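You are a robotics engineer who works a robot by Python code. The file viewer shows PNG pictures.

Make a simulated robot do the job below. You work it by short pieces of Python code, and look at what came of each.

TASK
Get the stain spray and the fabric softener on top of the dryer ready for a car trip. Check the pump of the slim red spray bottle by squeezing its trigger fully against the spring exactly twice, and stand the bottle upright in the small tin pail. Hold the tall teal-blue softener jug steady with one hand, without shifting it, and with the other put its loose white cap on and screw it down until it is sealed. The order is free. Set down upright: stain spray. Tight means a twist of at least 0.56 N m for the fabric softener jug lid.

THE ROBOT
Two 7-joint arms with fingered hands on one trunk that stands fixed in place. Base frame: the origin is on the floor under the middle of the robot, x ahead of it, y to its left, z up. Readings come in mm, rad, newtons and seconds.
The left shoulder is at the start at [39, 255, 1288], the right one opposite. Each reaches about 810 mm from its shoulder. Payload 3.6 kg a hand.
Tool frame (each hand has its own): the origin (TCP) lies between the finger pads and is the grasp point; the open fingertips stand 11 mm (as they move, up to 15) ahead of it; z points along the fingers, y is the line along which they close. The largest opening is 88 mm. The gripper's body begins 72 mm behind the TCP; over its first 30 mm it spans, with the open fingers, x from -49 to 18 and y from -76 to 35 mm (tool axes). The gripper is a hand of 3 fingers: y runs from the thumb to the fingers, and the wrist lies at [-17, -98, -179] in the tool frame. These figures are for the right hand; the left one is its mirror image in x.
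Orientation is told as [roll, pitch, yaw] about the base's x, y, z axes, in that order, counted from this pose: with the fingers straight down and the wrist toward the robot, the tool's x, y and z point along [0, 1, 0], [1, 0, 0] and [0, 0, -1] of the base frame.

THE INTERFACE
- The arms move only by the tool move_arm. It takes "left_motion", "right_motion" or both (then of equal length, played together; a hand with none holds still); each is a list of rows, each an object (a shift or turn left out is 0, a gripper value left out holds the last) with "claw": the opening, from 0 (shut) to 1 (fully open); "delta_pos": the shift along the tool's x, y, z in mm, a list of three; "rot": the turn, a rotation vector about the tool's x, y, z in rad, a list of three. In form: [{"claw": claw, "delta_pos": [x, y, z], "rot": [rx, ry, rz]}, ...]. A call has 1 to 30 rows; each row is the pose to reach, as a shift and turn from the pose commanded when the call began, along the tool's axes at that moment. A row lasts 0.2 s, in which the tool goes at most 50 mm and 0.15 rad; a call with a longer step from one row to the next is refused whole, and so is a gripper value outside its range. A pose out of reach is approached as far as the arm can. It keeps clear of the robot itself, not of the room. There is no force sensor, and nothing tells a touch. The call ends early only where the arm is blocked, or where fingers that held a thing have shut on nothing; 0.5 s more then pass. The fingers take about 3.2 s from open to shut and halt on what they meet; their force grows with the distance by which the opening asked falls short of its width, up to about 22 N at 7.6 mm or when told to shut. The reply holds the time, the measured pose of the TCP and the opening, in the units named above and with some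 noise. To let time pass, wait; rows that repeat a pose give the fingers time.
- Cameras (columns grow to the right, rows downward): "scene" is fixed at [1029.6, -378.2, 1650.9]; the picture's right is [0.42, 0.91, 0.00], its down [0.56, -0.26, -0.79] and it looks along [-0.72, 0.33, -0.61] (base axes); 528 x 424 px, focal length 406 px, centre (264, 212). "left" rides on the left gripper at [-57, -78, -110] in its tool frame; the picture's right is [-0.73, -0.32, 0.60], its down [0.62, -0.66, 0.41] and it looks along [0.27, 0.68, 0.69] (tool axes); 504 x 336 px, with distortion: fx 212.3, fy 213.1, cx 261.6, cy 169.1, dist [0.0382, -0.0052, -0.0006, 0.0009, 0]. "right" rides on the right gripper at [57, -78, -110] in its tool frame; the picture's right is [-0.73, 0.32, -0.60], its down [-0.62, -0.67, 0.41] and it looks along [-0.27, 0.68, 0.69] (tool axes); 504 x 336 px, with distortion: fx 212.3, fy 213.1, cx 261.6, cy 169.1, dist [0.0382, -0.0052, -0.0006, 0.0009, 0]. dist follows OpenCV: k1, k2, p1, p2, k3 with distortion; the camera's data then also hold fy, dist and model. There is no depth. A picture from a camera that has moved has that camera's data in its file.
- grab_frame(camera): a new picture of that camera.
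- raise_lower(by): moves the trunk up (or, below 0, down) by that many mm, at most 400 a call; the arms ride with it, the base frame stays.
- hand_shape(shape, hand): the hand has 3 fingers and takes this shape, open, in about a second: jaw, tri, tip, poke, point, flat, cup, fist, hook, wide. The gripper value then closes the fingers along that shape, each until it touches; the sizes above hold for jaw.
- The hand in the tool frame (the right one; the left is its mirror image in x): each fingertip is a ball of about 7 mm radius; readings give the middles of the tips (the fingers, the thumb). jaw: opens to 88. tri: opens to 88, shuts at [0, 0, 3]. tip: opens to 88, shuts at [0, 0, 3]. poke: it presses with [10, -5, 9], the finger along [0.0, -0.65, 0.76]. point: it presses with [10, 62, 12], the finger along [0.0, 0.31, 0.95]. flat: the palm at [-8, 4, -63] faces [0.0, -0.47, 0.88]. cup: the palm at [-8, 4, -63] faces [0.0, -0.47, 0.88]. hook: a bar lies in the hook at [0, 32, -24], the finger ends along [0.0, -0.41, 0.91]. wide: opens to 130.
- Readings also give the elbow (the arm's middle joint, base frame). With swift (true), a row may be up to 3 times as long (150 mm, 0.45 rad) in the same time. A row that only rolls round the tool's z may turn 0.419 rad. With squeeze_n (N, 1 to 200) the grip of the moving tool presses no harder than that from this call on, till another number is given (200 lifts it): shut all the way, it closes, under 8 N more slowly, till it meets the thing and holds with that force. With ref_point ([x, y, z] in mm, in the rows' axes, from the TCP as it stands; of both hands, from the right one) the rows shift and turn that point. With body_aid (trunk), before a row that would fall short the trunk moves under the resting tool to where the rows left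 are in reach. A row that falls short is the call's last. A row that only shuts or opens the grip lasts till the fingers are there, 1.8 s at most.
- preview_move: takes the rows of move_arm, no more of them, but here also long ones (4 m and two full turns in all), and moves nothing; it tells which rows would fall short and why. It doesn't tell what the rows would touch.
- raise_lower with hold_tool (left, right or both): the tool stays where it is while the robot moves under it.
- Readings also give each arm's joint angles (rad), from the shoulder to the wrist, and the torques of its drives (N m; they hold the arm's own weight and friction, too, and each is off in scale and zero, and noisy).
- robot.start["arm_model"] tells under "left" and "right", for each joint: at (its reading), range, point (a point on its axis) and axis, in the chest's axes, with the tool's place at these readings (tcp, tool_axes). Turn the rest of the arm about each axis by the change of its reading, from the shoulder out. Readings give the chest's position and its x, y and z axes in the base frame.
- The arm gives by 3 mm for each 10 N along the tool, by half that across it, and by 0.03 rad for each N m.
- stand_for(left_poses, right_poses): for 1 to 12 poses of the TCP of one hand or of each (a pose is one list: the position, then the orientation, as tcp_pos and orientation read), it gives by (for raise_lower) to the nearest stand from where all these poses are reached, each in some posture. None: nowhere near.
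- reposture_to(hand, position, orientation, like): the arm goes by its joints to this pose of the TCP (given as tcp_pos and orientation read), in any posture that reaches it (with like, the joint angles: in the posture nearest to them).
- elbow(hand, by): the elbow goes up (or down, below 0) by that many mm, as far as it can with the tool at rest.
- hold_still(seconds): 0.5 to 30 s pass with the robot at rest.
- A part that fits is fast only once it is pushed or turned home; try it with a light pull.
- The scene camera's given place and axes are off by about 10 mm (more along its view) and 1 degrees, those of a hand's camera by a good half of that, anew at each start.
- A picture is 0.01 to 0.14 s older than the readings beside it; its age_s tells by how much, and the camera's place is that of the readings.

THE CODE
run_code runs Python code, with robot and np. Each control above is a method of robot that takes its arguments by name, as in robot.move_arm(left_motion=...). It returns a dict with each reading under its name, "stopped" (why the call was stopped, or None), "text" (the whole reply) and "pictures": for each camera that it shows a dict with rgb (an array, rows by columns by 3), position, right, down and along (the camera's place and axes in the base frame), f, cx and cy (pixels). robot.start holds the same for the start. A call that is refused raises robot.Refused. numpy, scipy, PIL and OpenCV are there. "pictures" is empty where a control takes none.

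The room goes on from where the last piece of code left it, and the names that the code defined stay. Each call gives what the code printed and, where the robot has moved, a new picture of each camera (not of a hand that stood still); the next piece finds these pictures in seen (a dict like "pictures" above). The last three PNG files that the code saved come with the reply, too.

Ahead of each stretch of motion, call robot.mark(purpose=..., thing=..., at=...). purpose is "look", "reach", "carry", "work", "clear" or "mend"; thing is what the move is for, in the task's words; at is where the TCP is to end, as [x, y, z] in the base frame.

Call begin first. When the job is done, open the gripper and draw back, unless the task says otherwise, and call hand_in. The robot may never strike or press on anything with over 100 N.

Request:
begin()

```text
The code runs in /workdir/runs/start0.
clock: 0.0
left_tcp_pos: [434.6, 65.1, 1321.7]
left_orientation: [0.002, 0.002, 0.002]
left_width: 87.6
left_shape: jaw
left_fingertips: [[-10.1, 50.7, 2.7], [9.4, 50.8, 2.4], [0.1, -50.2, 1.0]]
left_joint angles: [1.806, 0.339, -1.051, 1.876, 1.227, -2.016, 1.344]
left_joint torques: [12.35, 0.15, 4.98, -1.12, -0.57, 0.04, -0.02]
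left_elbow: [333.9, 328.3, 1359.1]
right_tcp_pos: [457.1, -264.6, 1387.6]
right_orientation: [0.0, 0.0, -0.001]
right_width: 87.6
right_shape: jaw
right_fingertips: [[10.4, 51.4, 2.9], [-9.7, 50.6, 2.4], [0.5, -50.8, 0.6]]
right_joint angles: [1.827, 0.77, -0.848, 1.772, 1.319, -2.014, 0.827]
right_joint torques: [11.99, -1.14, 3.65, -0.89, -0.45, 0.21, -0.05]
right_elbow: [267.9, -456.8, 1353.7]
trunk travel left (down, up): [-430.0, 327.0]
chest position: [23.1, 0.2, 1289.3]
chest axes: [[0.9987, 0.0, -0.0515], [0.0, 1.0, 0.0006], [0.0515, -0.0006, 0.9987]]
at 0 s; pictures: scene, right, left
```

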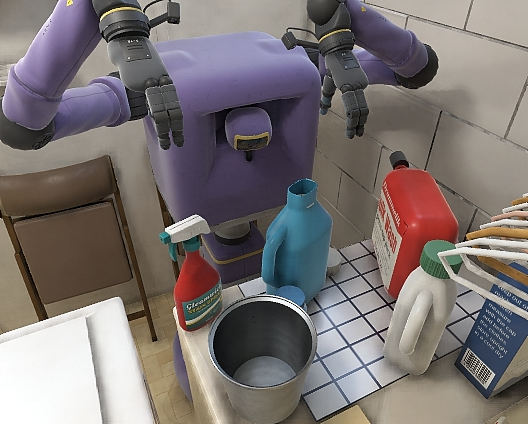

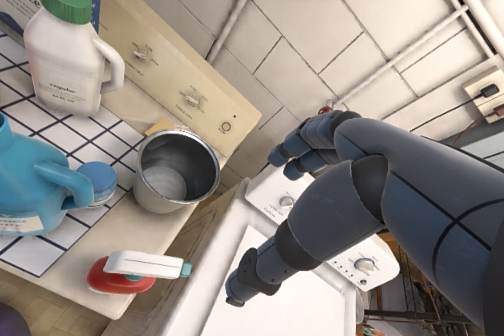

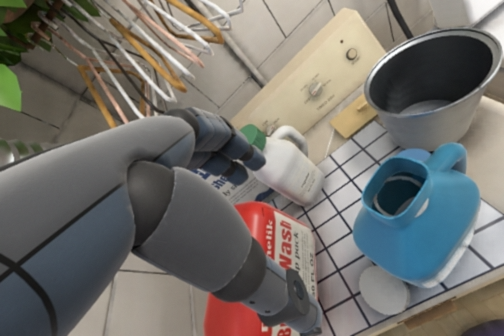

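```python
import numpy as np, cv2
from PIL import Image
S=robot.start
print(S.keys())
for k,p in S['pictures'].items():
    print(k,{a:(b if a!='rgb' else b.shape) for a,b in p.items()})
print(S['arm_model'])
def save(p,name,s=3,box=None):
    im=Image.fromarray(np.asarray(p['rgb']).astype(np.uint8))
    if box: im=im.crop(box)
    im.resize((int(im.width*s),int(im.height*s)),Image.BICUBIC).save(name)
for k in S['pictures']: save(S['pictures'][k],k+'.png',3)
```

```text
dict_keys(['stopped', 'text', 'clock', 'left_tcp_pos', 'left_orientation', 'left_width', 'left_shape', 'left_fingertips', 'left_joint angles', 'left_joint torques', 'left_elbow', 'right_tcp_pos', 'right_orientation', 'right_width', 'right_shape', 'right_fingertips', 'right_joint angles', 'right_joint torques', 'right_elbow', 'trunk travel left (down, up)', 'chest position', 'chest axes', 'pictures', 'arm_model'])
scene {'position': array([1029.6, -378.2, 1650.9]), 'right': array([0.4214, 0.9069, 0.    ]), 'down': array([ 0.557 , -0.2589, -0.7891]), 'along': array([-0.7156,  0.3326, -0.6143]), 'f': 405.9, 'cx': 264.0, 'cy': 212.0, 'age_s': 0.041, 'rgb': (424, 528, 3)}
right {'position': array([ 381.3, -207.7, 1497.5]), 'right': array([ 0.3191, -0.734 ,  0.5995]), 'down': array([-0.6649, -0.6241, -0.4103]), 'along': array([ 0.6753, -0.2677, -0.6872]), 'f': 212.3, 'cx': 261.6, 'cy': 169.1, 'fy': 213.1, 'dist': array([ 0.0382, -0.0052, -0.0006,  0.0009,  0.    ]), 'model': 'radial', 'age_s': 0.032, 'rgb': (336, 504, 3)}
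left {'position': array([ 357.2,    8.2, 1431.3]), 'right': array([-0.3172, -0.7341, -0.6004]), 'down': array([-0.6669,  0.6228, -0.4092]), 'along': array([ 0.6743,  0.2705, -0.6871]), 'f': 212.3, 'cx': 261.6, 'cy': 169.1, 'fy': 213.1, 'dist': array([ 0.0382, -0.0052, -0.0006,  0.0009,  0.    ]), 'model': 'radial', 'age_s': 0.035, 'rgb': (336, 504, 3)}
{'left': {'at': [1.80676, 0.33859, -1.04982, 1.87553, 1.22749, -2.01516, 1.34425], 'range': [[-1.15192, 2.96706], [-0.40143, 2.56563], [-2.56563, 2.56563], [0.03491, 2.51327], [-2.86234, 2.86234], [-2.00713, 2.00713], [-3.00197, 3.00197]], 'point': [[16.1, 187.3, 0.6], [16.1, 255.4, 0.6], [101.9, 286.5, 21.4], [306.7, 335.2, 86.3], [322.6, 256.2, 139.7], [299.0, 83.9, 229.8], [334.4, 83.9, 187.6]], 'axis': [[0.0, -1.0, 0.0006], [-0.2367, 0.0006, 0.9716], [-0.9164, -0.3323, -0.2231], [0.366, -0.4699, -0.8033], [0.1203, 0.8798, -0.4599], [-0.7458, -0.2257, -0.6268], [-0.6433, -0.0006, 0.7656]], 'slides': [False, False, False, False, False, False, False], 'tcp': [406.2, 67.2, 56.3], 'tool_axes': [[-0.0012, 1.0, -0.0003], [0.9986, 0.0012, 0.053], [0.053, -0.0002, -0.9986]]}, 'right': {'at': [1.82701, 0.77039, -0.84788, 1.77081, 1.31877, -2.01446, 0.82798], 'range': [[-1.15192, 2.96706], [-0.40143, 2.56563], [-2.56563, 2.56563], [0.03491, 2.51327], [-2.86234, 2.86234], [-2.00713, 2.00713], [-3.00197, 3.00197]], 'point': [[16.1, -185.8, 0.8], [16.1, -253.9, 0.9], [81.0, -319.0, 18.1], [242.3, -455.4, 80.9], [281.6, -410.8, 157.1], [319.0, -280.4, 298.3], [354.4, -280.4, 256.2]], 'axis': [[0.0, -1.0, 0.0006], [0.2563, -0.0006, -0.9666], [0.6936, -0.6963, 0.1843], [-0.6376, -0.4744, 0.607], [0.1908, 0.6661, 0.721], [0.5638, -0.6756, 0.475], [0.6439, -0.0006, -0.7651]], 'slides': [False, False, False, False, False, False, False], 'tcp':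 [426.3, -263.8, 124.9], 'tool_axes': [[-0.0004, 1.0, -0.0011], [0.9986, 0.0005, 0.0537], [0.0537, -0.0011, -0.9986]]}}
at 0 s; pictures: scene.png, right.png, left.png
```

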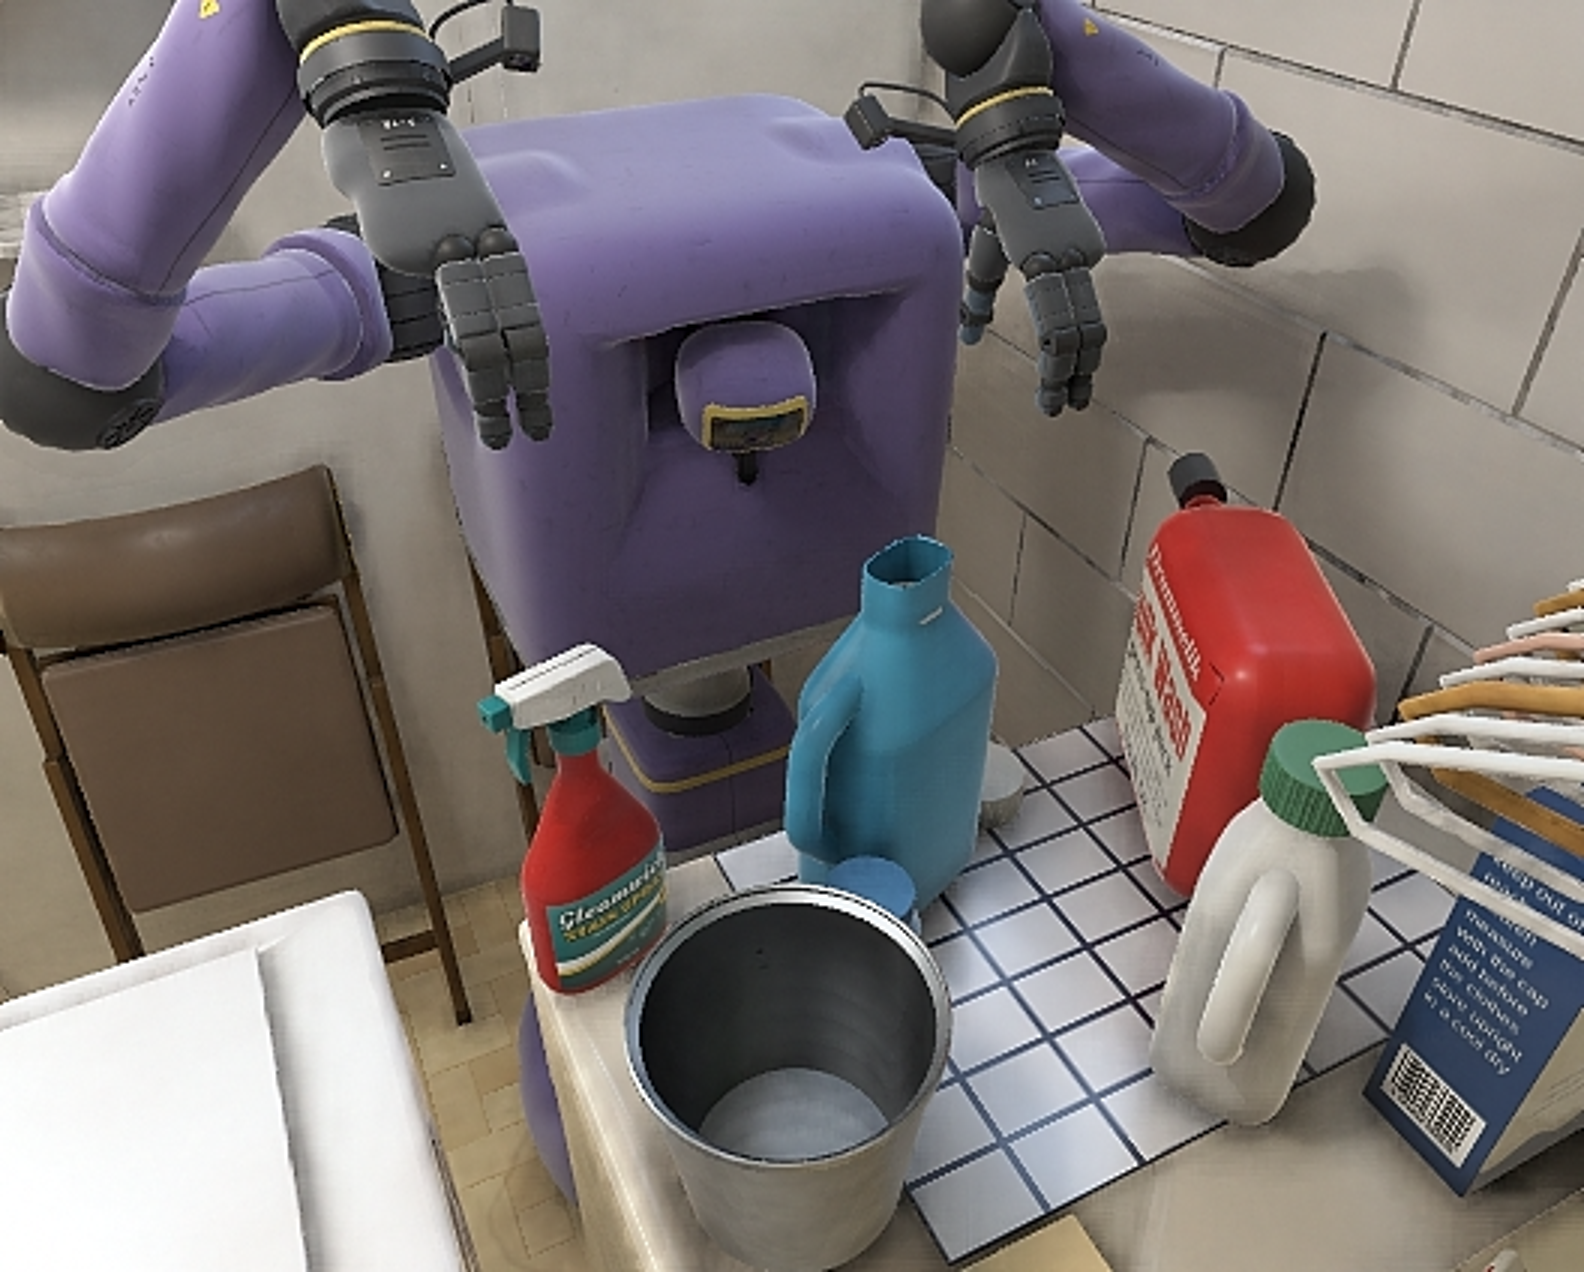

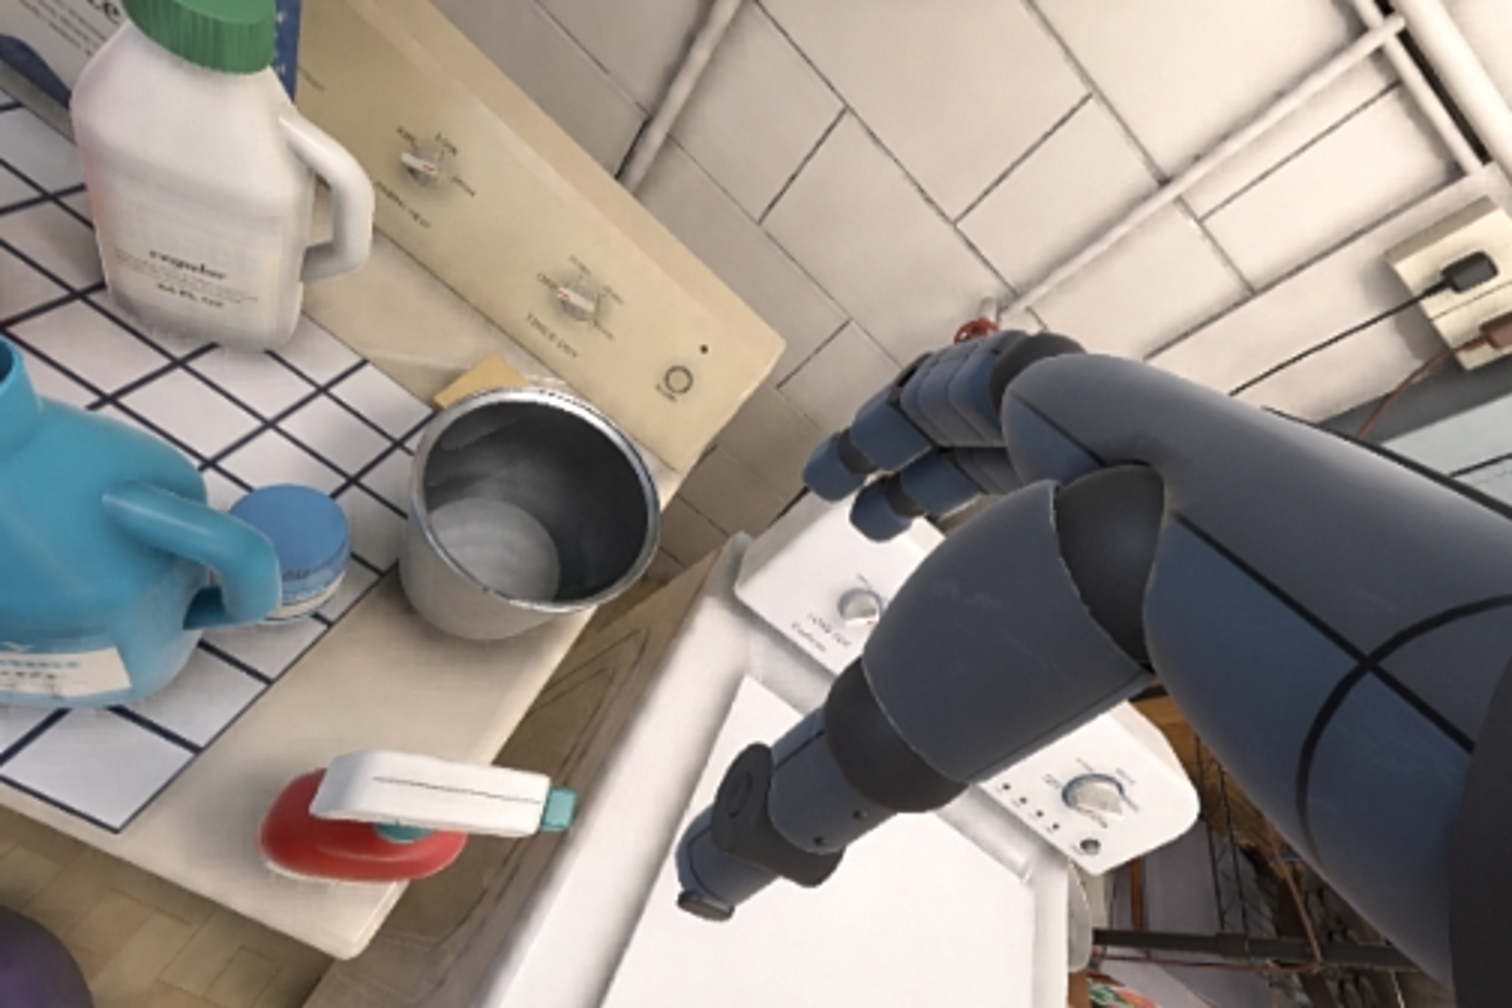

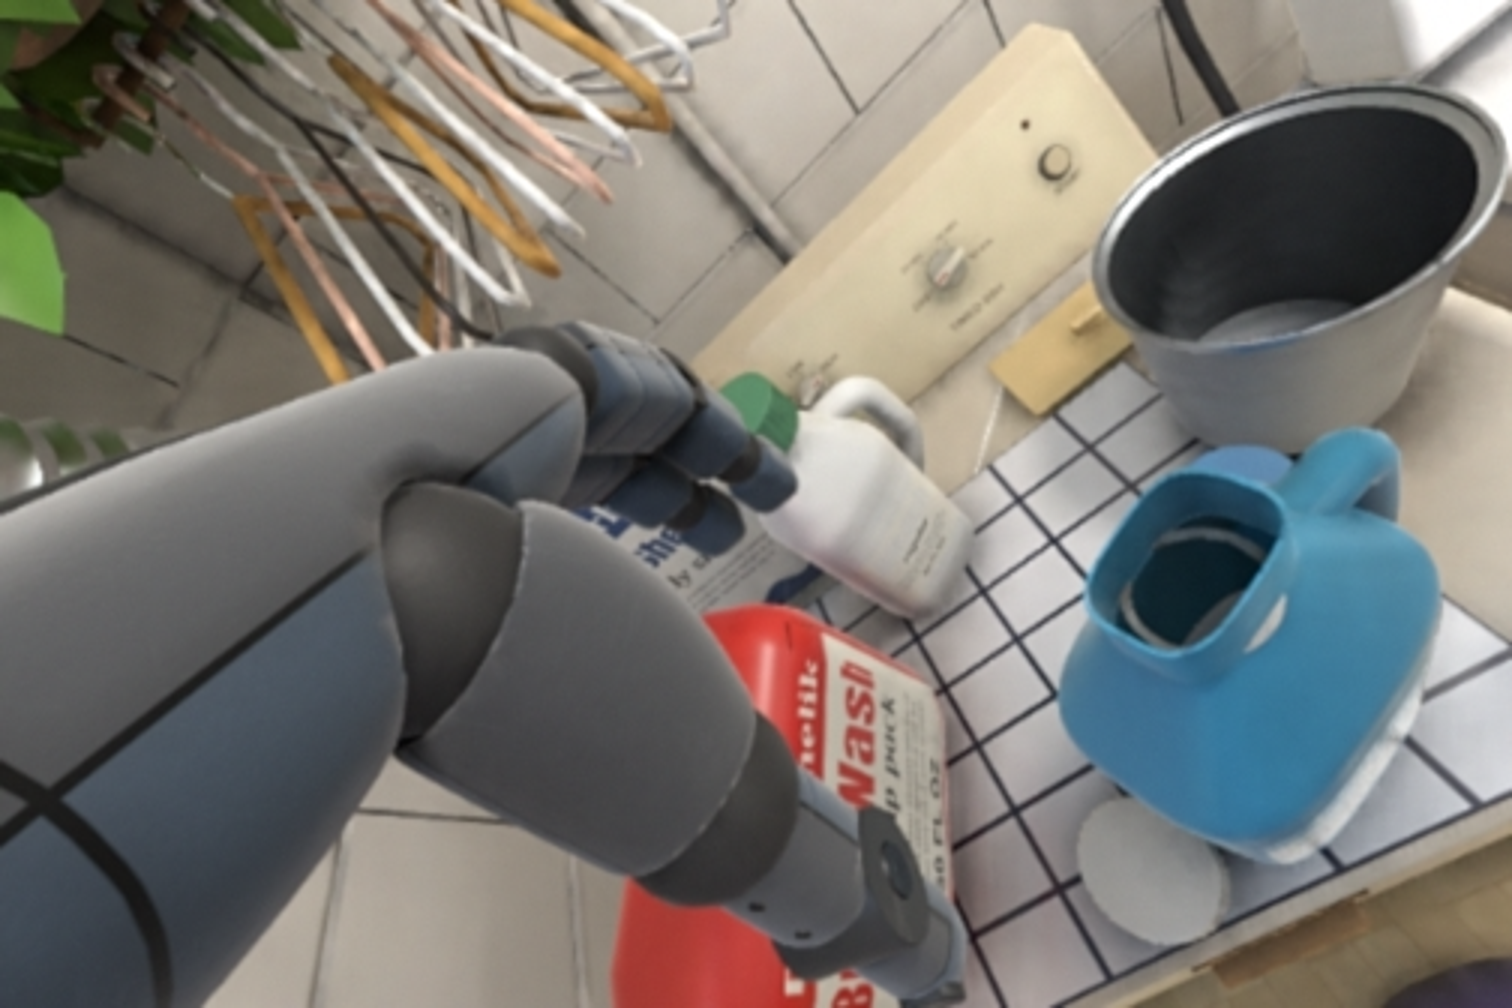

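```python
from scipy.spatial.transform import Rotation as Rot
from scipy.optimize import least_squares
from PIL import ImageDraw
np.set_printoptions(precision=3,suppress=True,linewidth=160)
def Rc(p): return np.array([p['right'],p['down'],p['along']])
def Kd(p):
    K=np.array([[p['f'],0,p['cx']],[0,p.get('fy',p['f']),p['cy']],[0,0,1.]])
    return K,np.array(p.get('dist',np.zeros(5)),float)
def proj(p,X):
    X=np.atleast_2d(np.array(X,float)); c=(X-p['position'])@Rc(p).T
    K,d=Kd(p)
    uv,_=cv2.projectPoints(c.reshape(-1,1,3),np.zeros(3),np.zeros(3),K,d)
    return uv.reshape(-1,2)
def ray(p,uv):
    K,d=Kd(p)
    n=cv2.undistortPointsIter(np.array([[uv]],float),K,d,None,None,(3,50,1e-9)).ravel()
    v=Rc(p).T@np.array([n[0],n[1],1.]); return v/np.linalg.norm(v)
def onz(p,uv,z):
    v=ray(p,uv); o=np.array(p['position']); return o+v*(z-o[2])/v[2]
def tri(obs):
    A=np.zeros((3,3));b=np.zeros(3)
    for p,uv in obs:
        v=ray(p,uv);M=np.eye(3)-np.outer(v,v);A+=M;b+=M@p['position']
    X=np.linalg.solve(A,b)
    return X,[np.round(proj(p,X)[0]-uv,1) for p,uv in obs]
def avg(cam,n=6):
    ps=[robot.grab_frame(camera=cam)['pictures'][cam] for i in range(n)]
    p=dict(ps[-1]); p['rgb']=np.mean([np.asarray(q['rgb'],float) for q in ps],0)
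    for k in ['position','right','down','along']: p[k]=np.mean([q[k] for q in ps],0)
    return p
def zoom(p,box,name,s=8,pts=None,step=10,gain=1.0,lines=None):
    a=np.clip(np.asarray(p['rgb'],float)*gain,0,255).astype(np.uint8)
    im=Image.fromarray(a).crop(box); im=im.resize((im.width*s,im.height*s),Image.BICUBIC)
    d=ImageDraw.Draw(im)
    f=lambda u,v:((u-box[0]+.5)*s,(v-box[1]+.5)*s)
    for u in range((box[0]//step+1)*step,box[2],step):
        x,_=f(u,0); d.line([(x,0),(x,8)],fill='yellow'); d.text((x+2,8),str(u),fill='yellow')
        for v in range((box[1]//step+1)*step,box[3],step):
            x,y=f(u,v); d.ellipse([x-1,y-1,x+1,y+1],fill='yellow')
    for v in range((box[1]//step+1)*step,box[3],step):
        _,y=f(0,v); d.line([(0,y),(8,y)],fill='yellow'); d.text((10,y-5),str(v),fill='yellow')
    if pts is not None:
        for u,v in pts:
            x,y=f(u,v); d.ellipse([x-2,y-2,x+2,y+2],fill='magenta')
    if lines is not None:
        for L in lines: d.line([f(u,v) for u,v in L],fill='lime',width=1)
    im.save(name)
P0={c:avg(c) for c in ['scene','left','right']}
print(robot.grab_frame(camera='scene')['text'])
zoom(P0['scene'],(140,170,360,345),'a.png',6)
zoom(P0['right'],(0,100,230,336),'b.png',5)
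zoom(P0['left'],(300,100,504,336),'c.png',5)
```

```text
taken
at 0 s; pictures: a.png, b.png, c.png
```

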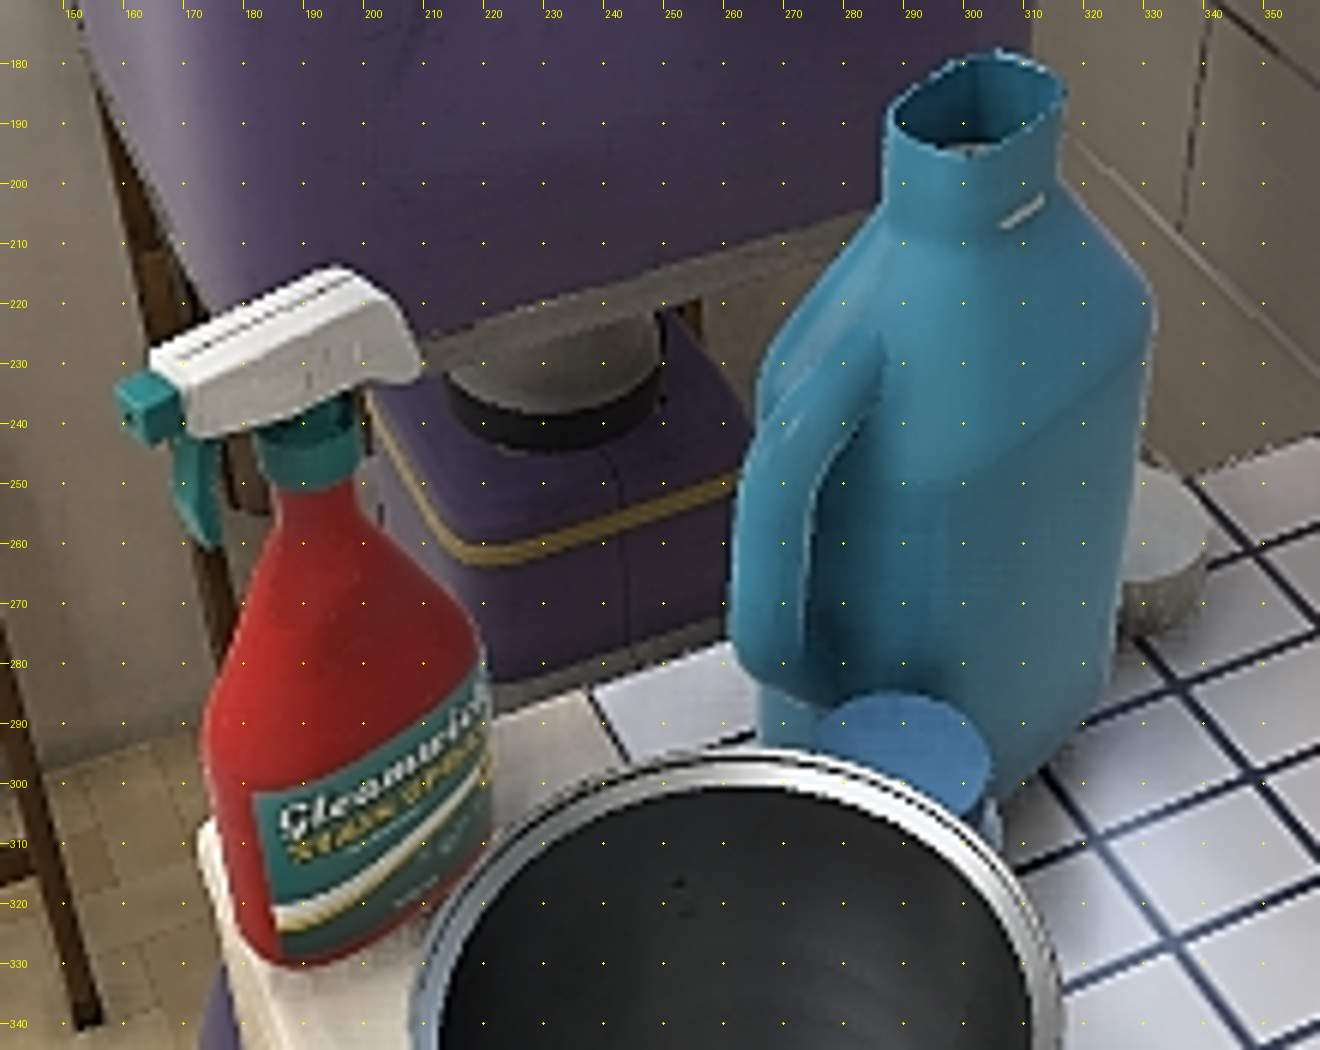

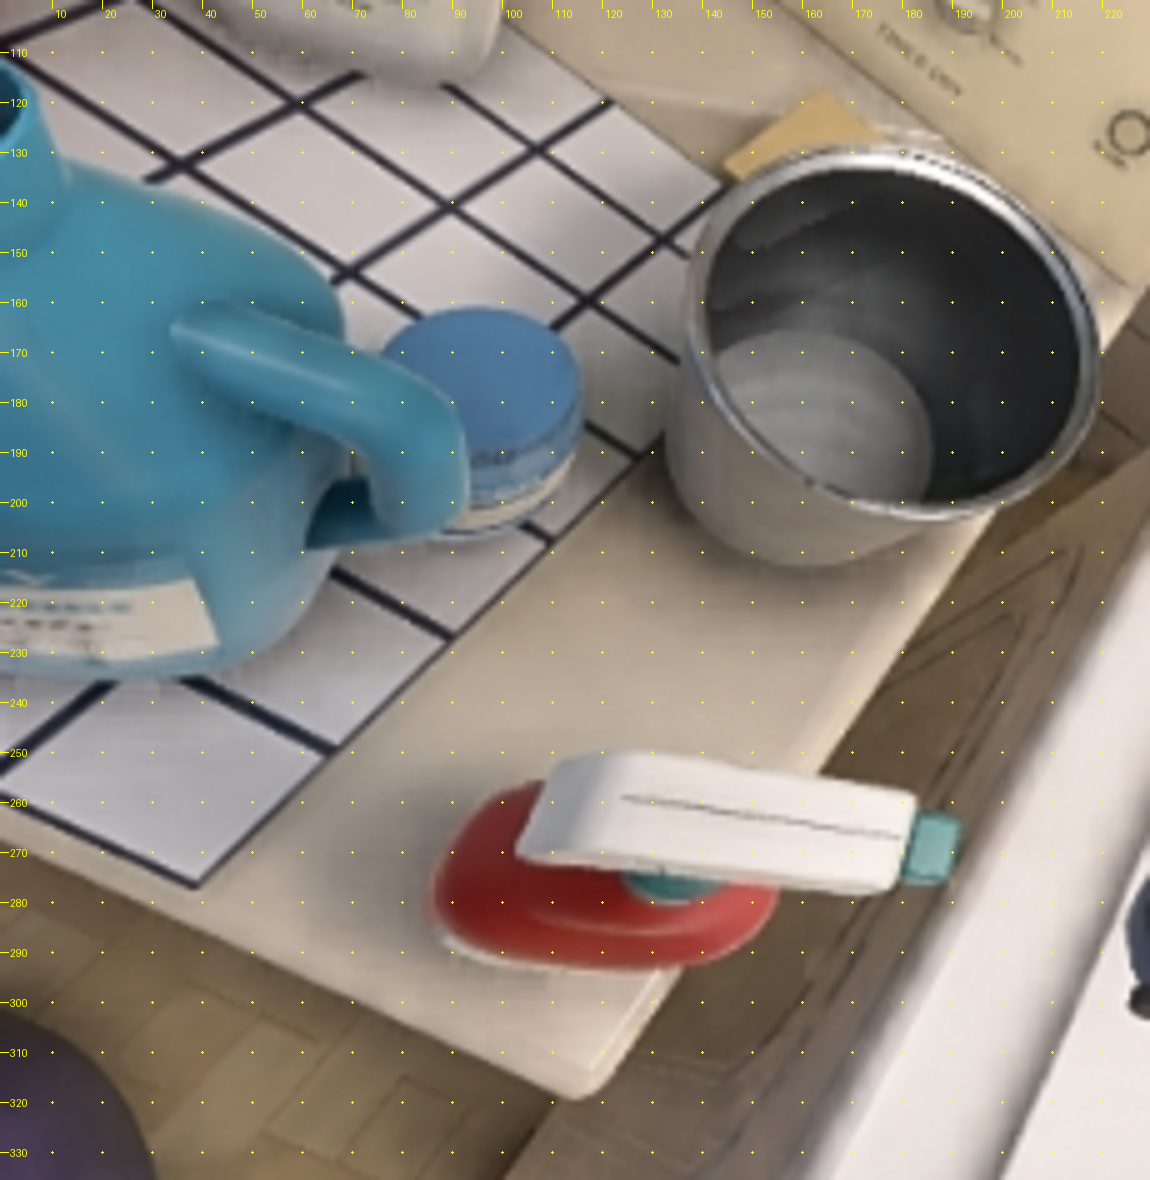

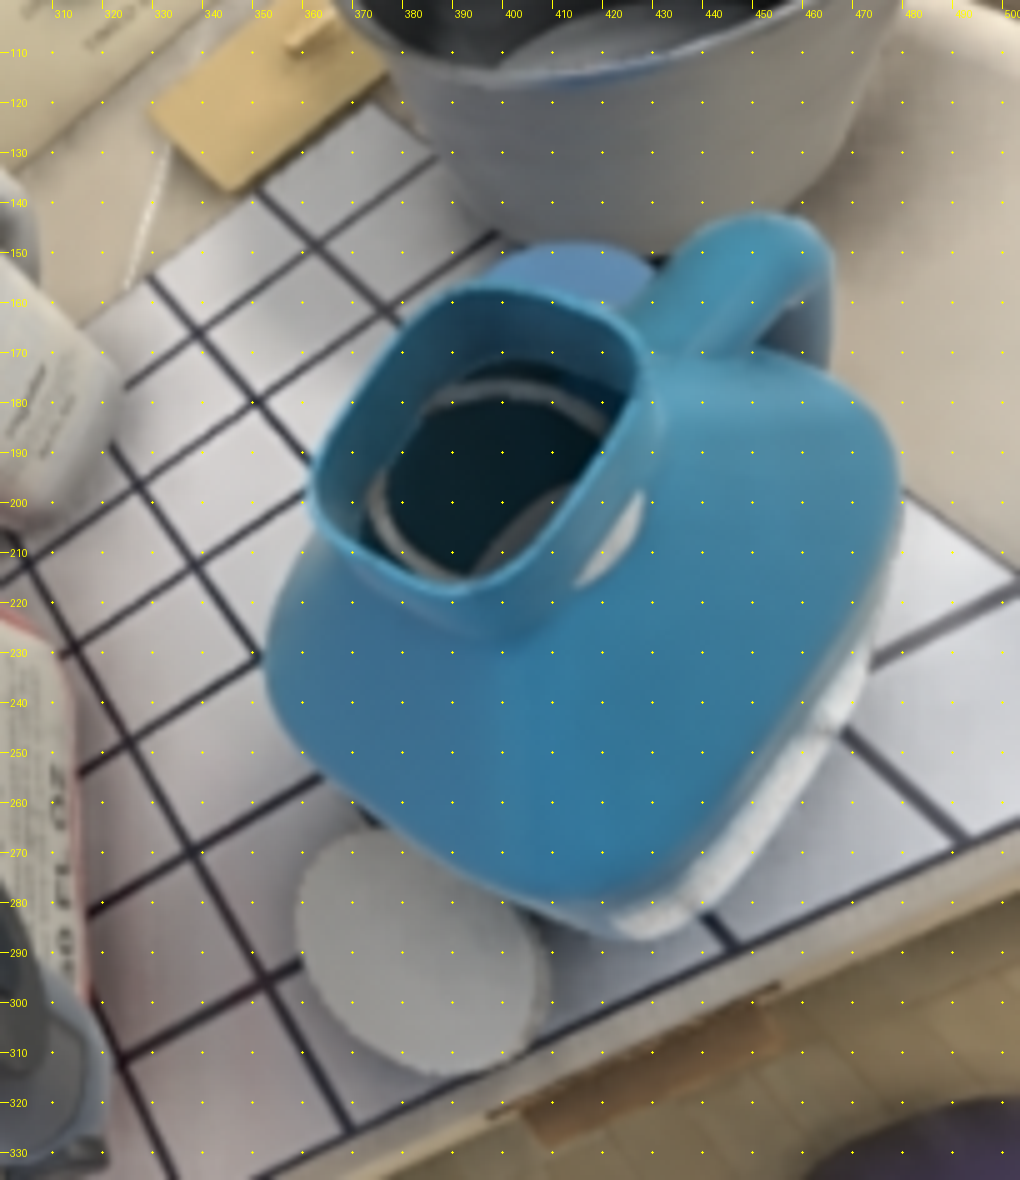

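```python
s,l,r=P0['scene'],P0['left'],P0['right']
print('mat corner',tri([(s,(237.5,284)),(r,(38.5,277))]))
print('seam back',tri([(s,(198,215.5)),(r,(124,259))]))
print('seam front',tri([(s,(169,229.3)),(r,(179.5,267))]))
print('blue lid',tri([(s,(289.5,296)),(r,(95,177))]))
print('pail',tri([(s,(262,341)),(r,(178,166)),(l,(432,72))]))
print('mouth',tri([(s,(302,186.5)),(l,(394.5,187))]))
print('yellow corner',tri([(s,(357,405)),(l,(329,122)),(r,(164.5,118))]))
def top(p,z,xr=(250,900),yr=(-250,450),k=1.5):
    xs=np.arange(xr[1],xr[0],-1/k); ys=np.arange(yr[1],yr[0],-1/k)
    Y,X=np.meshgrid(ys,xs); Pp=np.stack([X.ravel(),Y.ravel(),np.full(X.size,z)],1)
    c=(Pp-p['position'])@Rc(p).T
    K,d=Kd(p); n=c[:,:2]/c[:,2:]; r2=(n**2).sum(1)
    rad=1+d[0]*r2+d[1]*r2**2
    u=K[0,0]*(n[:,0]*rad+2*d[2]*n[:,0]*n[:,1]+d[3]*(r2+2*n[:,0]**2))+K[0,2]
    v=K[1,1]*(n[:,1]*rad+d[2]*(r2+2*n[:,1]**2)+2*d[3]*n[:,0]*n[:,1])+K[1,2]
    bad=(c[:,2]<=0)|(r2>4); u[bad]=-9
    a=cv2.remap(np.asarray(p['rgb']).astype(np.uint8),u.reshape(X.shape).astype(np.float32),v.reshape(X.shape).astype(np.float32),cv2.INTER_CUBIC)
    im=Image.fromarray(a); dd=ImageDraw.Draw(im)
    st=50 if k<3 else 10
    for x in range(int(np.ceil(xr[0]/st))*st,xr[1],st):
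        dd.text((0,(xr[1]-x)*k-5),str(x),fill='yellow')
        for y in range(int(np.ceil(yr[0]/st))*st,yr[1],st):
            cx,cy=(yr[1]-y)*k,(xr[1]-x)*k; dd.ellipse([cx-1.5,cy-1.5,cx+1.5,cy+1.5],fill='red')
    for y in range(int(np.ceil(yr[0]/st))*st,yr[1],st): dd.text(((yr[1]-y)*k-8,0),str(y),fill='yellow')
    return im
zt=tri([(s,(237.5,284)),(r,(38.5,277))])[0][2]
for n,p in zip('abc',(s,r,l)): top(p,zt).save(n+'.png')
```

```text
mat corner (array([ 390.62 , -145.824,  902.03 ]), [array([ 2.6, -0.6]), array([2.9, 2.5])])
seam back (array([ 431.144, -230.258, 1172.508]), [array([ 3.9, -0.4]), array([4.2, 4.3])])
seam front (array([ 453.094, -292.519, 1175.983]), [array([3.5, 0.1]), array([3.1, 3.2])])
blue lid (array([ 552.068,  -94.846, 1004.006]), [array([ 1.7, -0.7]), array([1.4, 1.5])])
pail (array([ 648.068, -205.855, 1050.824]), [array([-0.6, -3.3]), array([3. , 5.2]), array([-10.3,   3.1])])
mouth (array([ 449.876,  -22.317, 1189.955]), [array([ 1., -0.]), array([ 2.3, -0.3])])
yellow corner (array([791.531, -71.505, 963.185]), [array([10.9,  0.2]), array([ 5.4, -6.4]), array([-4.9,  2. ])])
at 0 s; pictures: a.png, b.png, c.png
```

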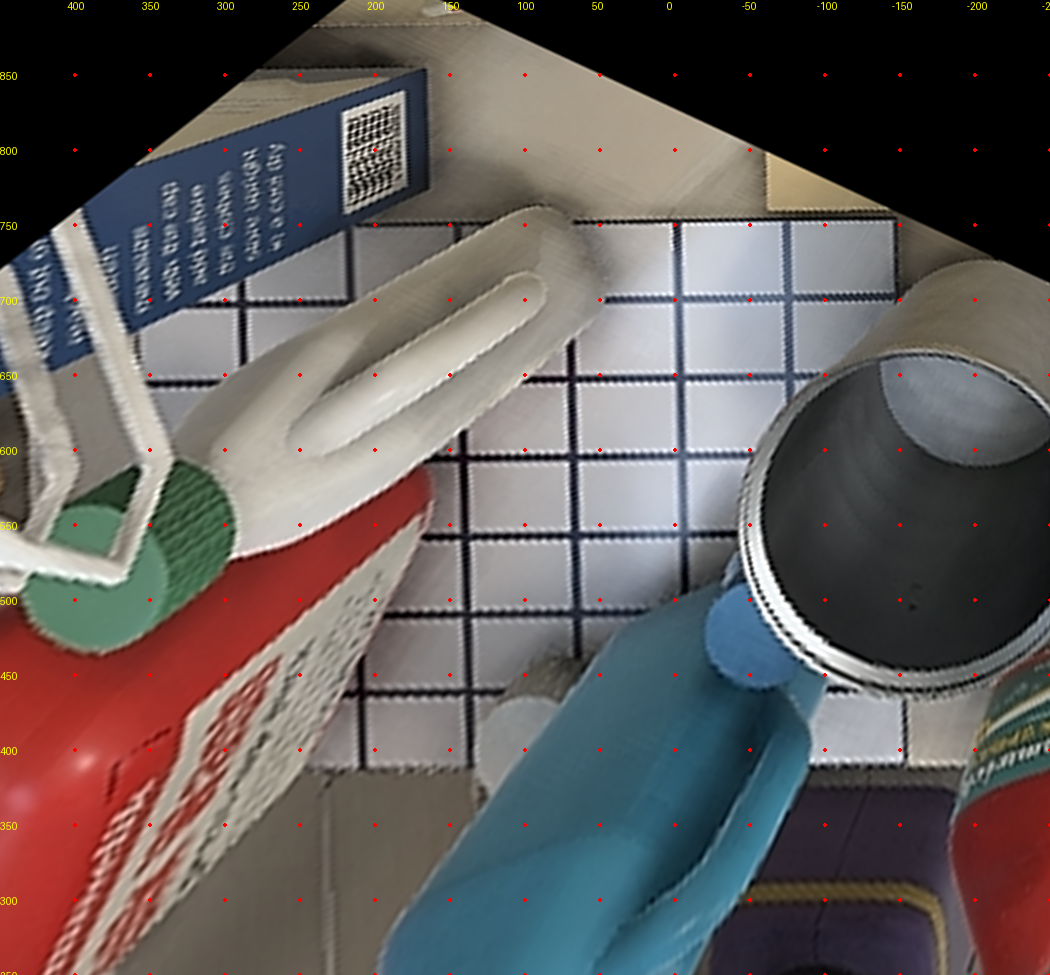

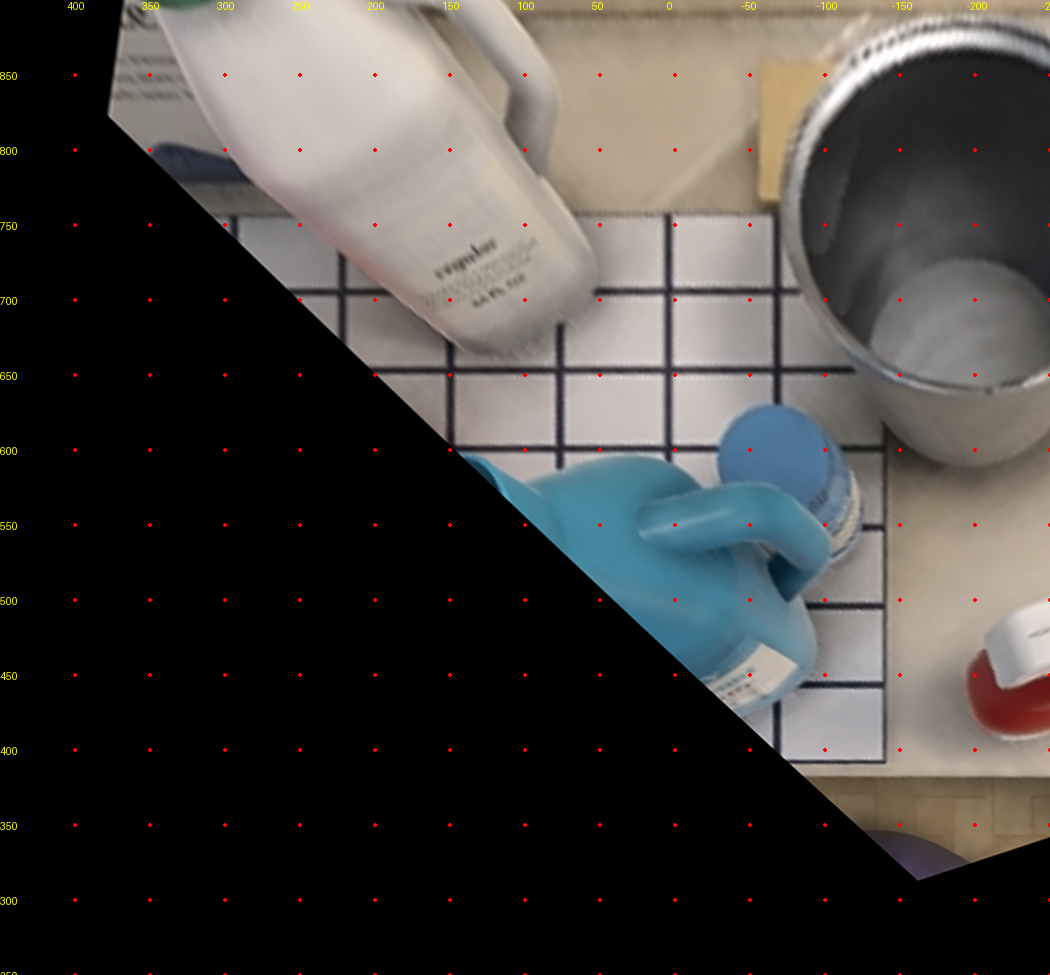

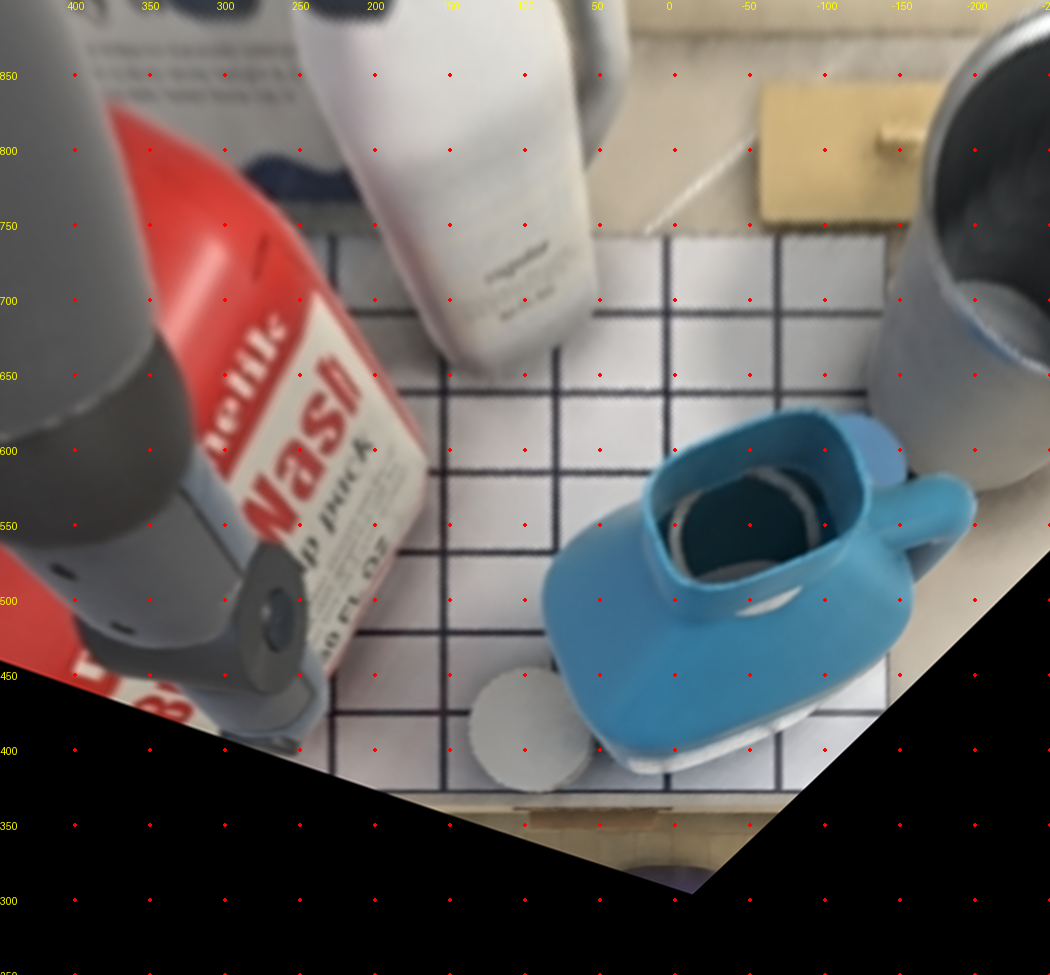

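```python
R0=np.array([[0,1,0],[1,0,0],[0,0,-1.]]).T
def Rori(o): return Rot.from_euler('xyz',o).as_matrix()@R0
def oriR(R): return Rot.from_matrix(R@R0.T).as_euler('xyz')
def pose(st,h): return np.array(st[h+'_tcp_pos'],float),Rori(st[h+'_orientation'])
def tips(st,h):
    p,R=pose(st,h); return np.array(st[h+'_fingertips'])@R.T+p
zoom(s,(130,80,390,160),'a.png',6,pts=np.vstack([proj(s,tips(S,'left')),proj(s,tips(S,'right'))]),gain=1.5)
zoom(r,(200,120,330,320),'b.png',5,pts=proj(r,tips(S,'right')),gain=1.5)
zoom(l,(200,120,340,336),'c.png',5,pts=proj(l,tips(S,'left')),gain=1.5)
print(proj(s,tips(S,'left')),proj(s,tips(S,'right')),proj(r,tips(S,'right')),proj(l,tips(S,'left')))
```

```text
[[354.035 127.607]
 [362.945 125.432]
 [329.061 105.184]] [[188.688 133.104]
 [174.646 135.312]
 [164.029 106.153]] [[270.219 157.892]
 [287.434 173.398]
 [227.988 296.806]] [[252.479 156.741]
 [235.716 171.144]
 [292.913 292.027]]
at 0 s; pictures: a.png, b.png, c.png
```

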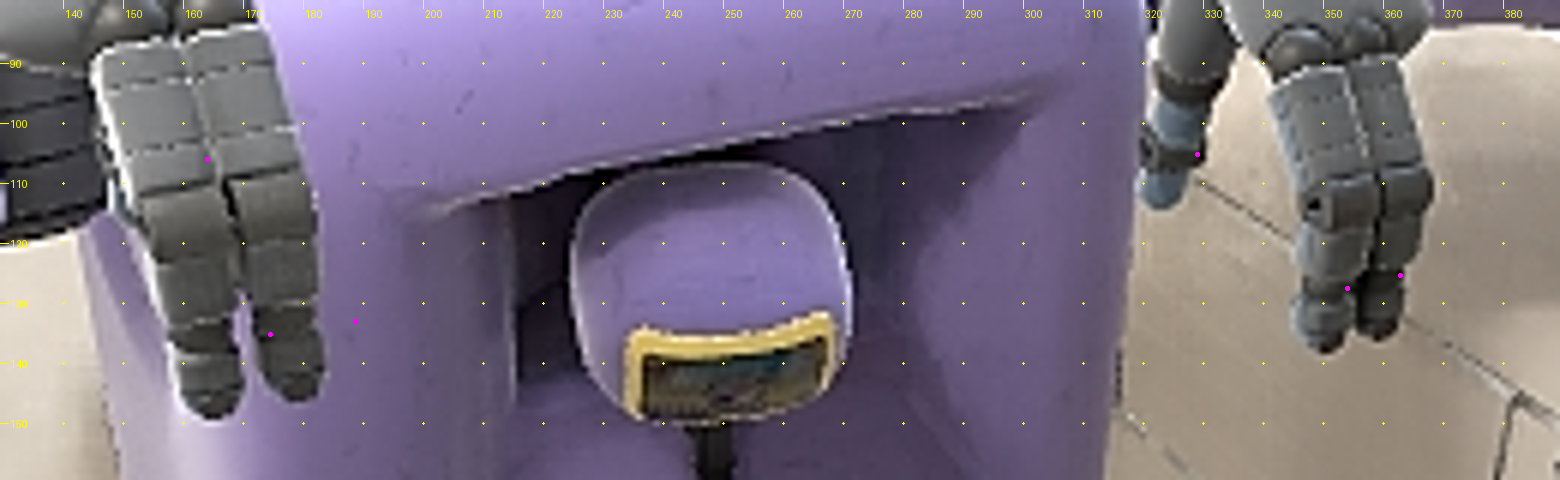

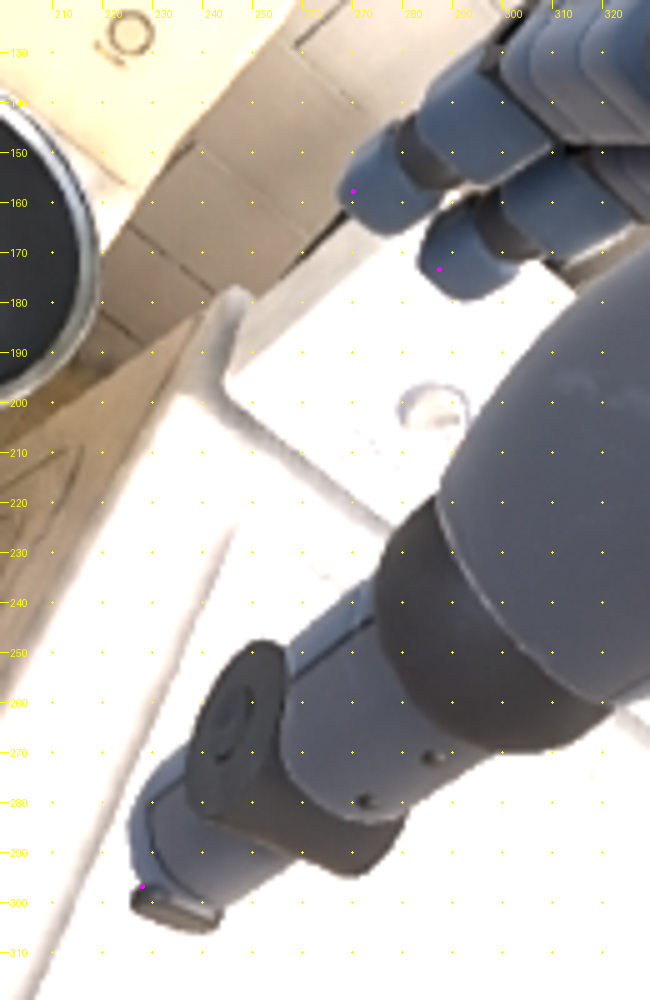

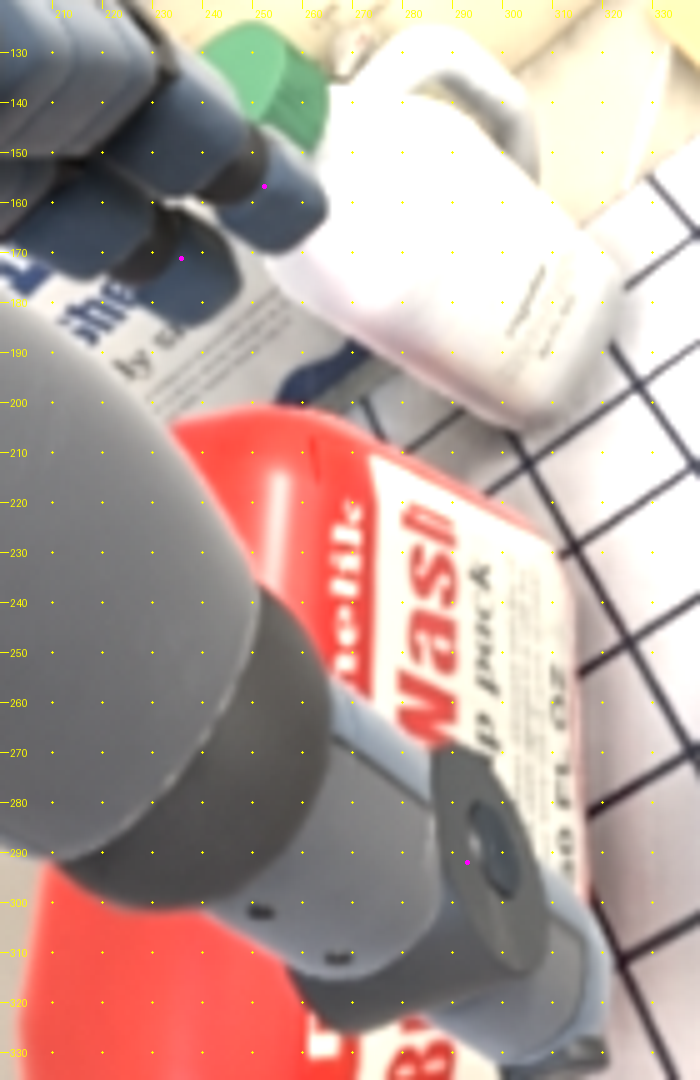

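```python
from scipy.ndimage import map_coordinates
def refine(p,xy,z,w=14):
    # find grid crossing near xy on plane z; return pixel
    g=np.asarray(p['rgb'],float).mean(2); xy=np.array(xy,float)
    for it in range(3):
        t=np.arange(-w,w+.01,.5); X,Y=np.meshgrid(xy[0]+t,xy[1]+t,indexing='ij')
        uv=proj(p,np.stack([X.ravel(),Y.ravel(),np.full(X.size,z)],1))
        I=map_coordinates(g,[uv[:,1],uv[:,0]],order=1).reshape(X.shape)
        d=[]
        for ax in (1,0):
            pr=np.median(I,ax); base=np.linspace(pr[:6].mean(),pr[-6:].mean(),len(t)); e=base-pr; e=np.clip(e-0.35*e.max(),0,None)
            d.append((e*t).sum()/max(e.sum(),1e-9))
        xy+=d
    return proj(p,[*xy,z])[0]
nodes={'scene':{(6,1):(788,298),(6,2):(679,299),(5,2):(681,378),(4,2):(682,456),(3,2):(684,535),(4,3):(573,457),(3,3):(575,536),(2,3):(577,614),(4,4):(464,458),(3,4):(466,537),(2,4):(468,615),(1,4):(469,692),(1,5):(361,693),(6,6):(241,303),(5,6):(243,382)},
'right':{(6,2):(668,291),(5,1):(777,370),(5,2):(668,370),(5,3):(559,370),(5,4):(450,370),(4,3):(559,448),(6,5):(342,291)},
'left':{(6,1):(778,314),(6,2):(667,314),(5,1):(778,393),(5,2):(667,393),(5,3):(555,393),(5,4):(443,393),(4,3):(555,472),(3,4):(443,552),(2,4):(443,632),(1,4):(443,713)}}
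G=[]  # (cam, picture, (i,j), uv, sigma)
for c in nodes:
    for ij,(px,py) in nodes[c].items():
        G.append((c,P0[c],ij,refine(P0[c],(900-py/1.5,450-px/1.5),zt),0.3))
for c,ij,uv in [('right',(0,0),(38.5,277)),('right',(1,0),(67,250)),('right',(2,0),(90.5,227)),('right',(3,0),(110.5,208)),('scene',(0,0),(237.5,284)),('left',(0,4),(335,341)),('left',(0,3),(370,326)),('left',(0,2),(447.5,289.5)),('left',(0,1),(493.5,268.5))]:
    print(c,ij,onz(P0[c],uv,zt))
```

```text
right (0, 0) [ 391.987 -139.426  902.03 ]
right (1, 0) [ 444.23  -139.997  902.03 ]
right (2, 0) [ 496.945 -139.544  902.03 ]
right (3, 0) [ 548.887 -140.085  902.03 ]
scene (0, 0) [ 389.906 -152.363  902.03 ]
left (0, 4) [375.684 232.66  902.03 ]
left (0, 3) [372.865 154.19  902.03 ]
left (0, 2) [372.617   4.55  902.03 ]
left (0, 1) [372.449 -69.08  902.03 ]
at 0 s; pictures: none, as the robot has not moved
```

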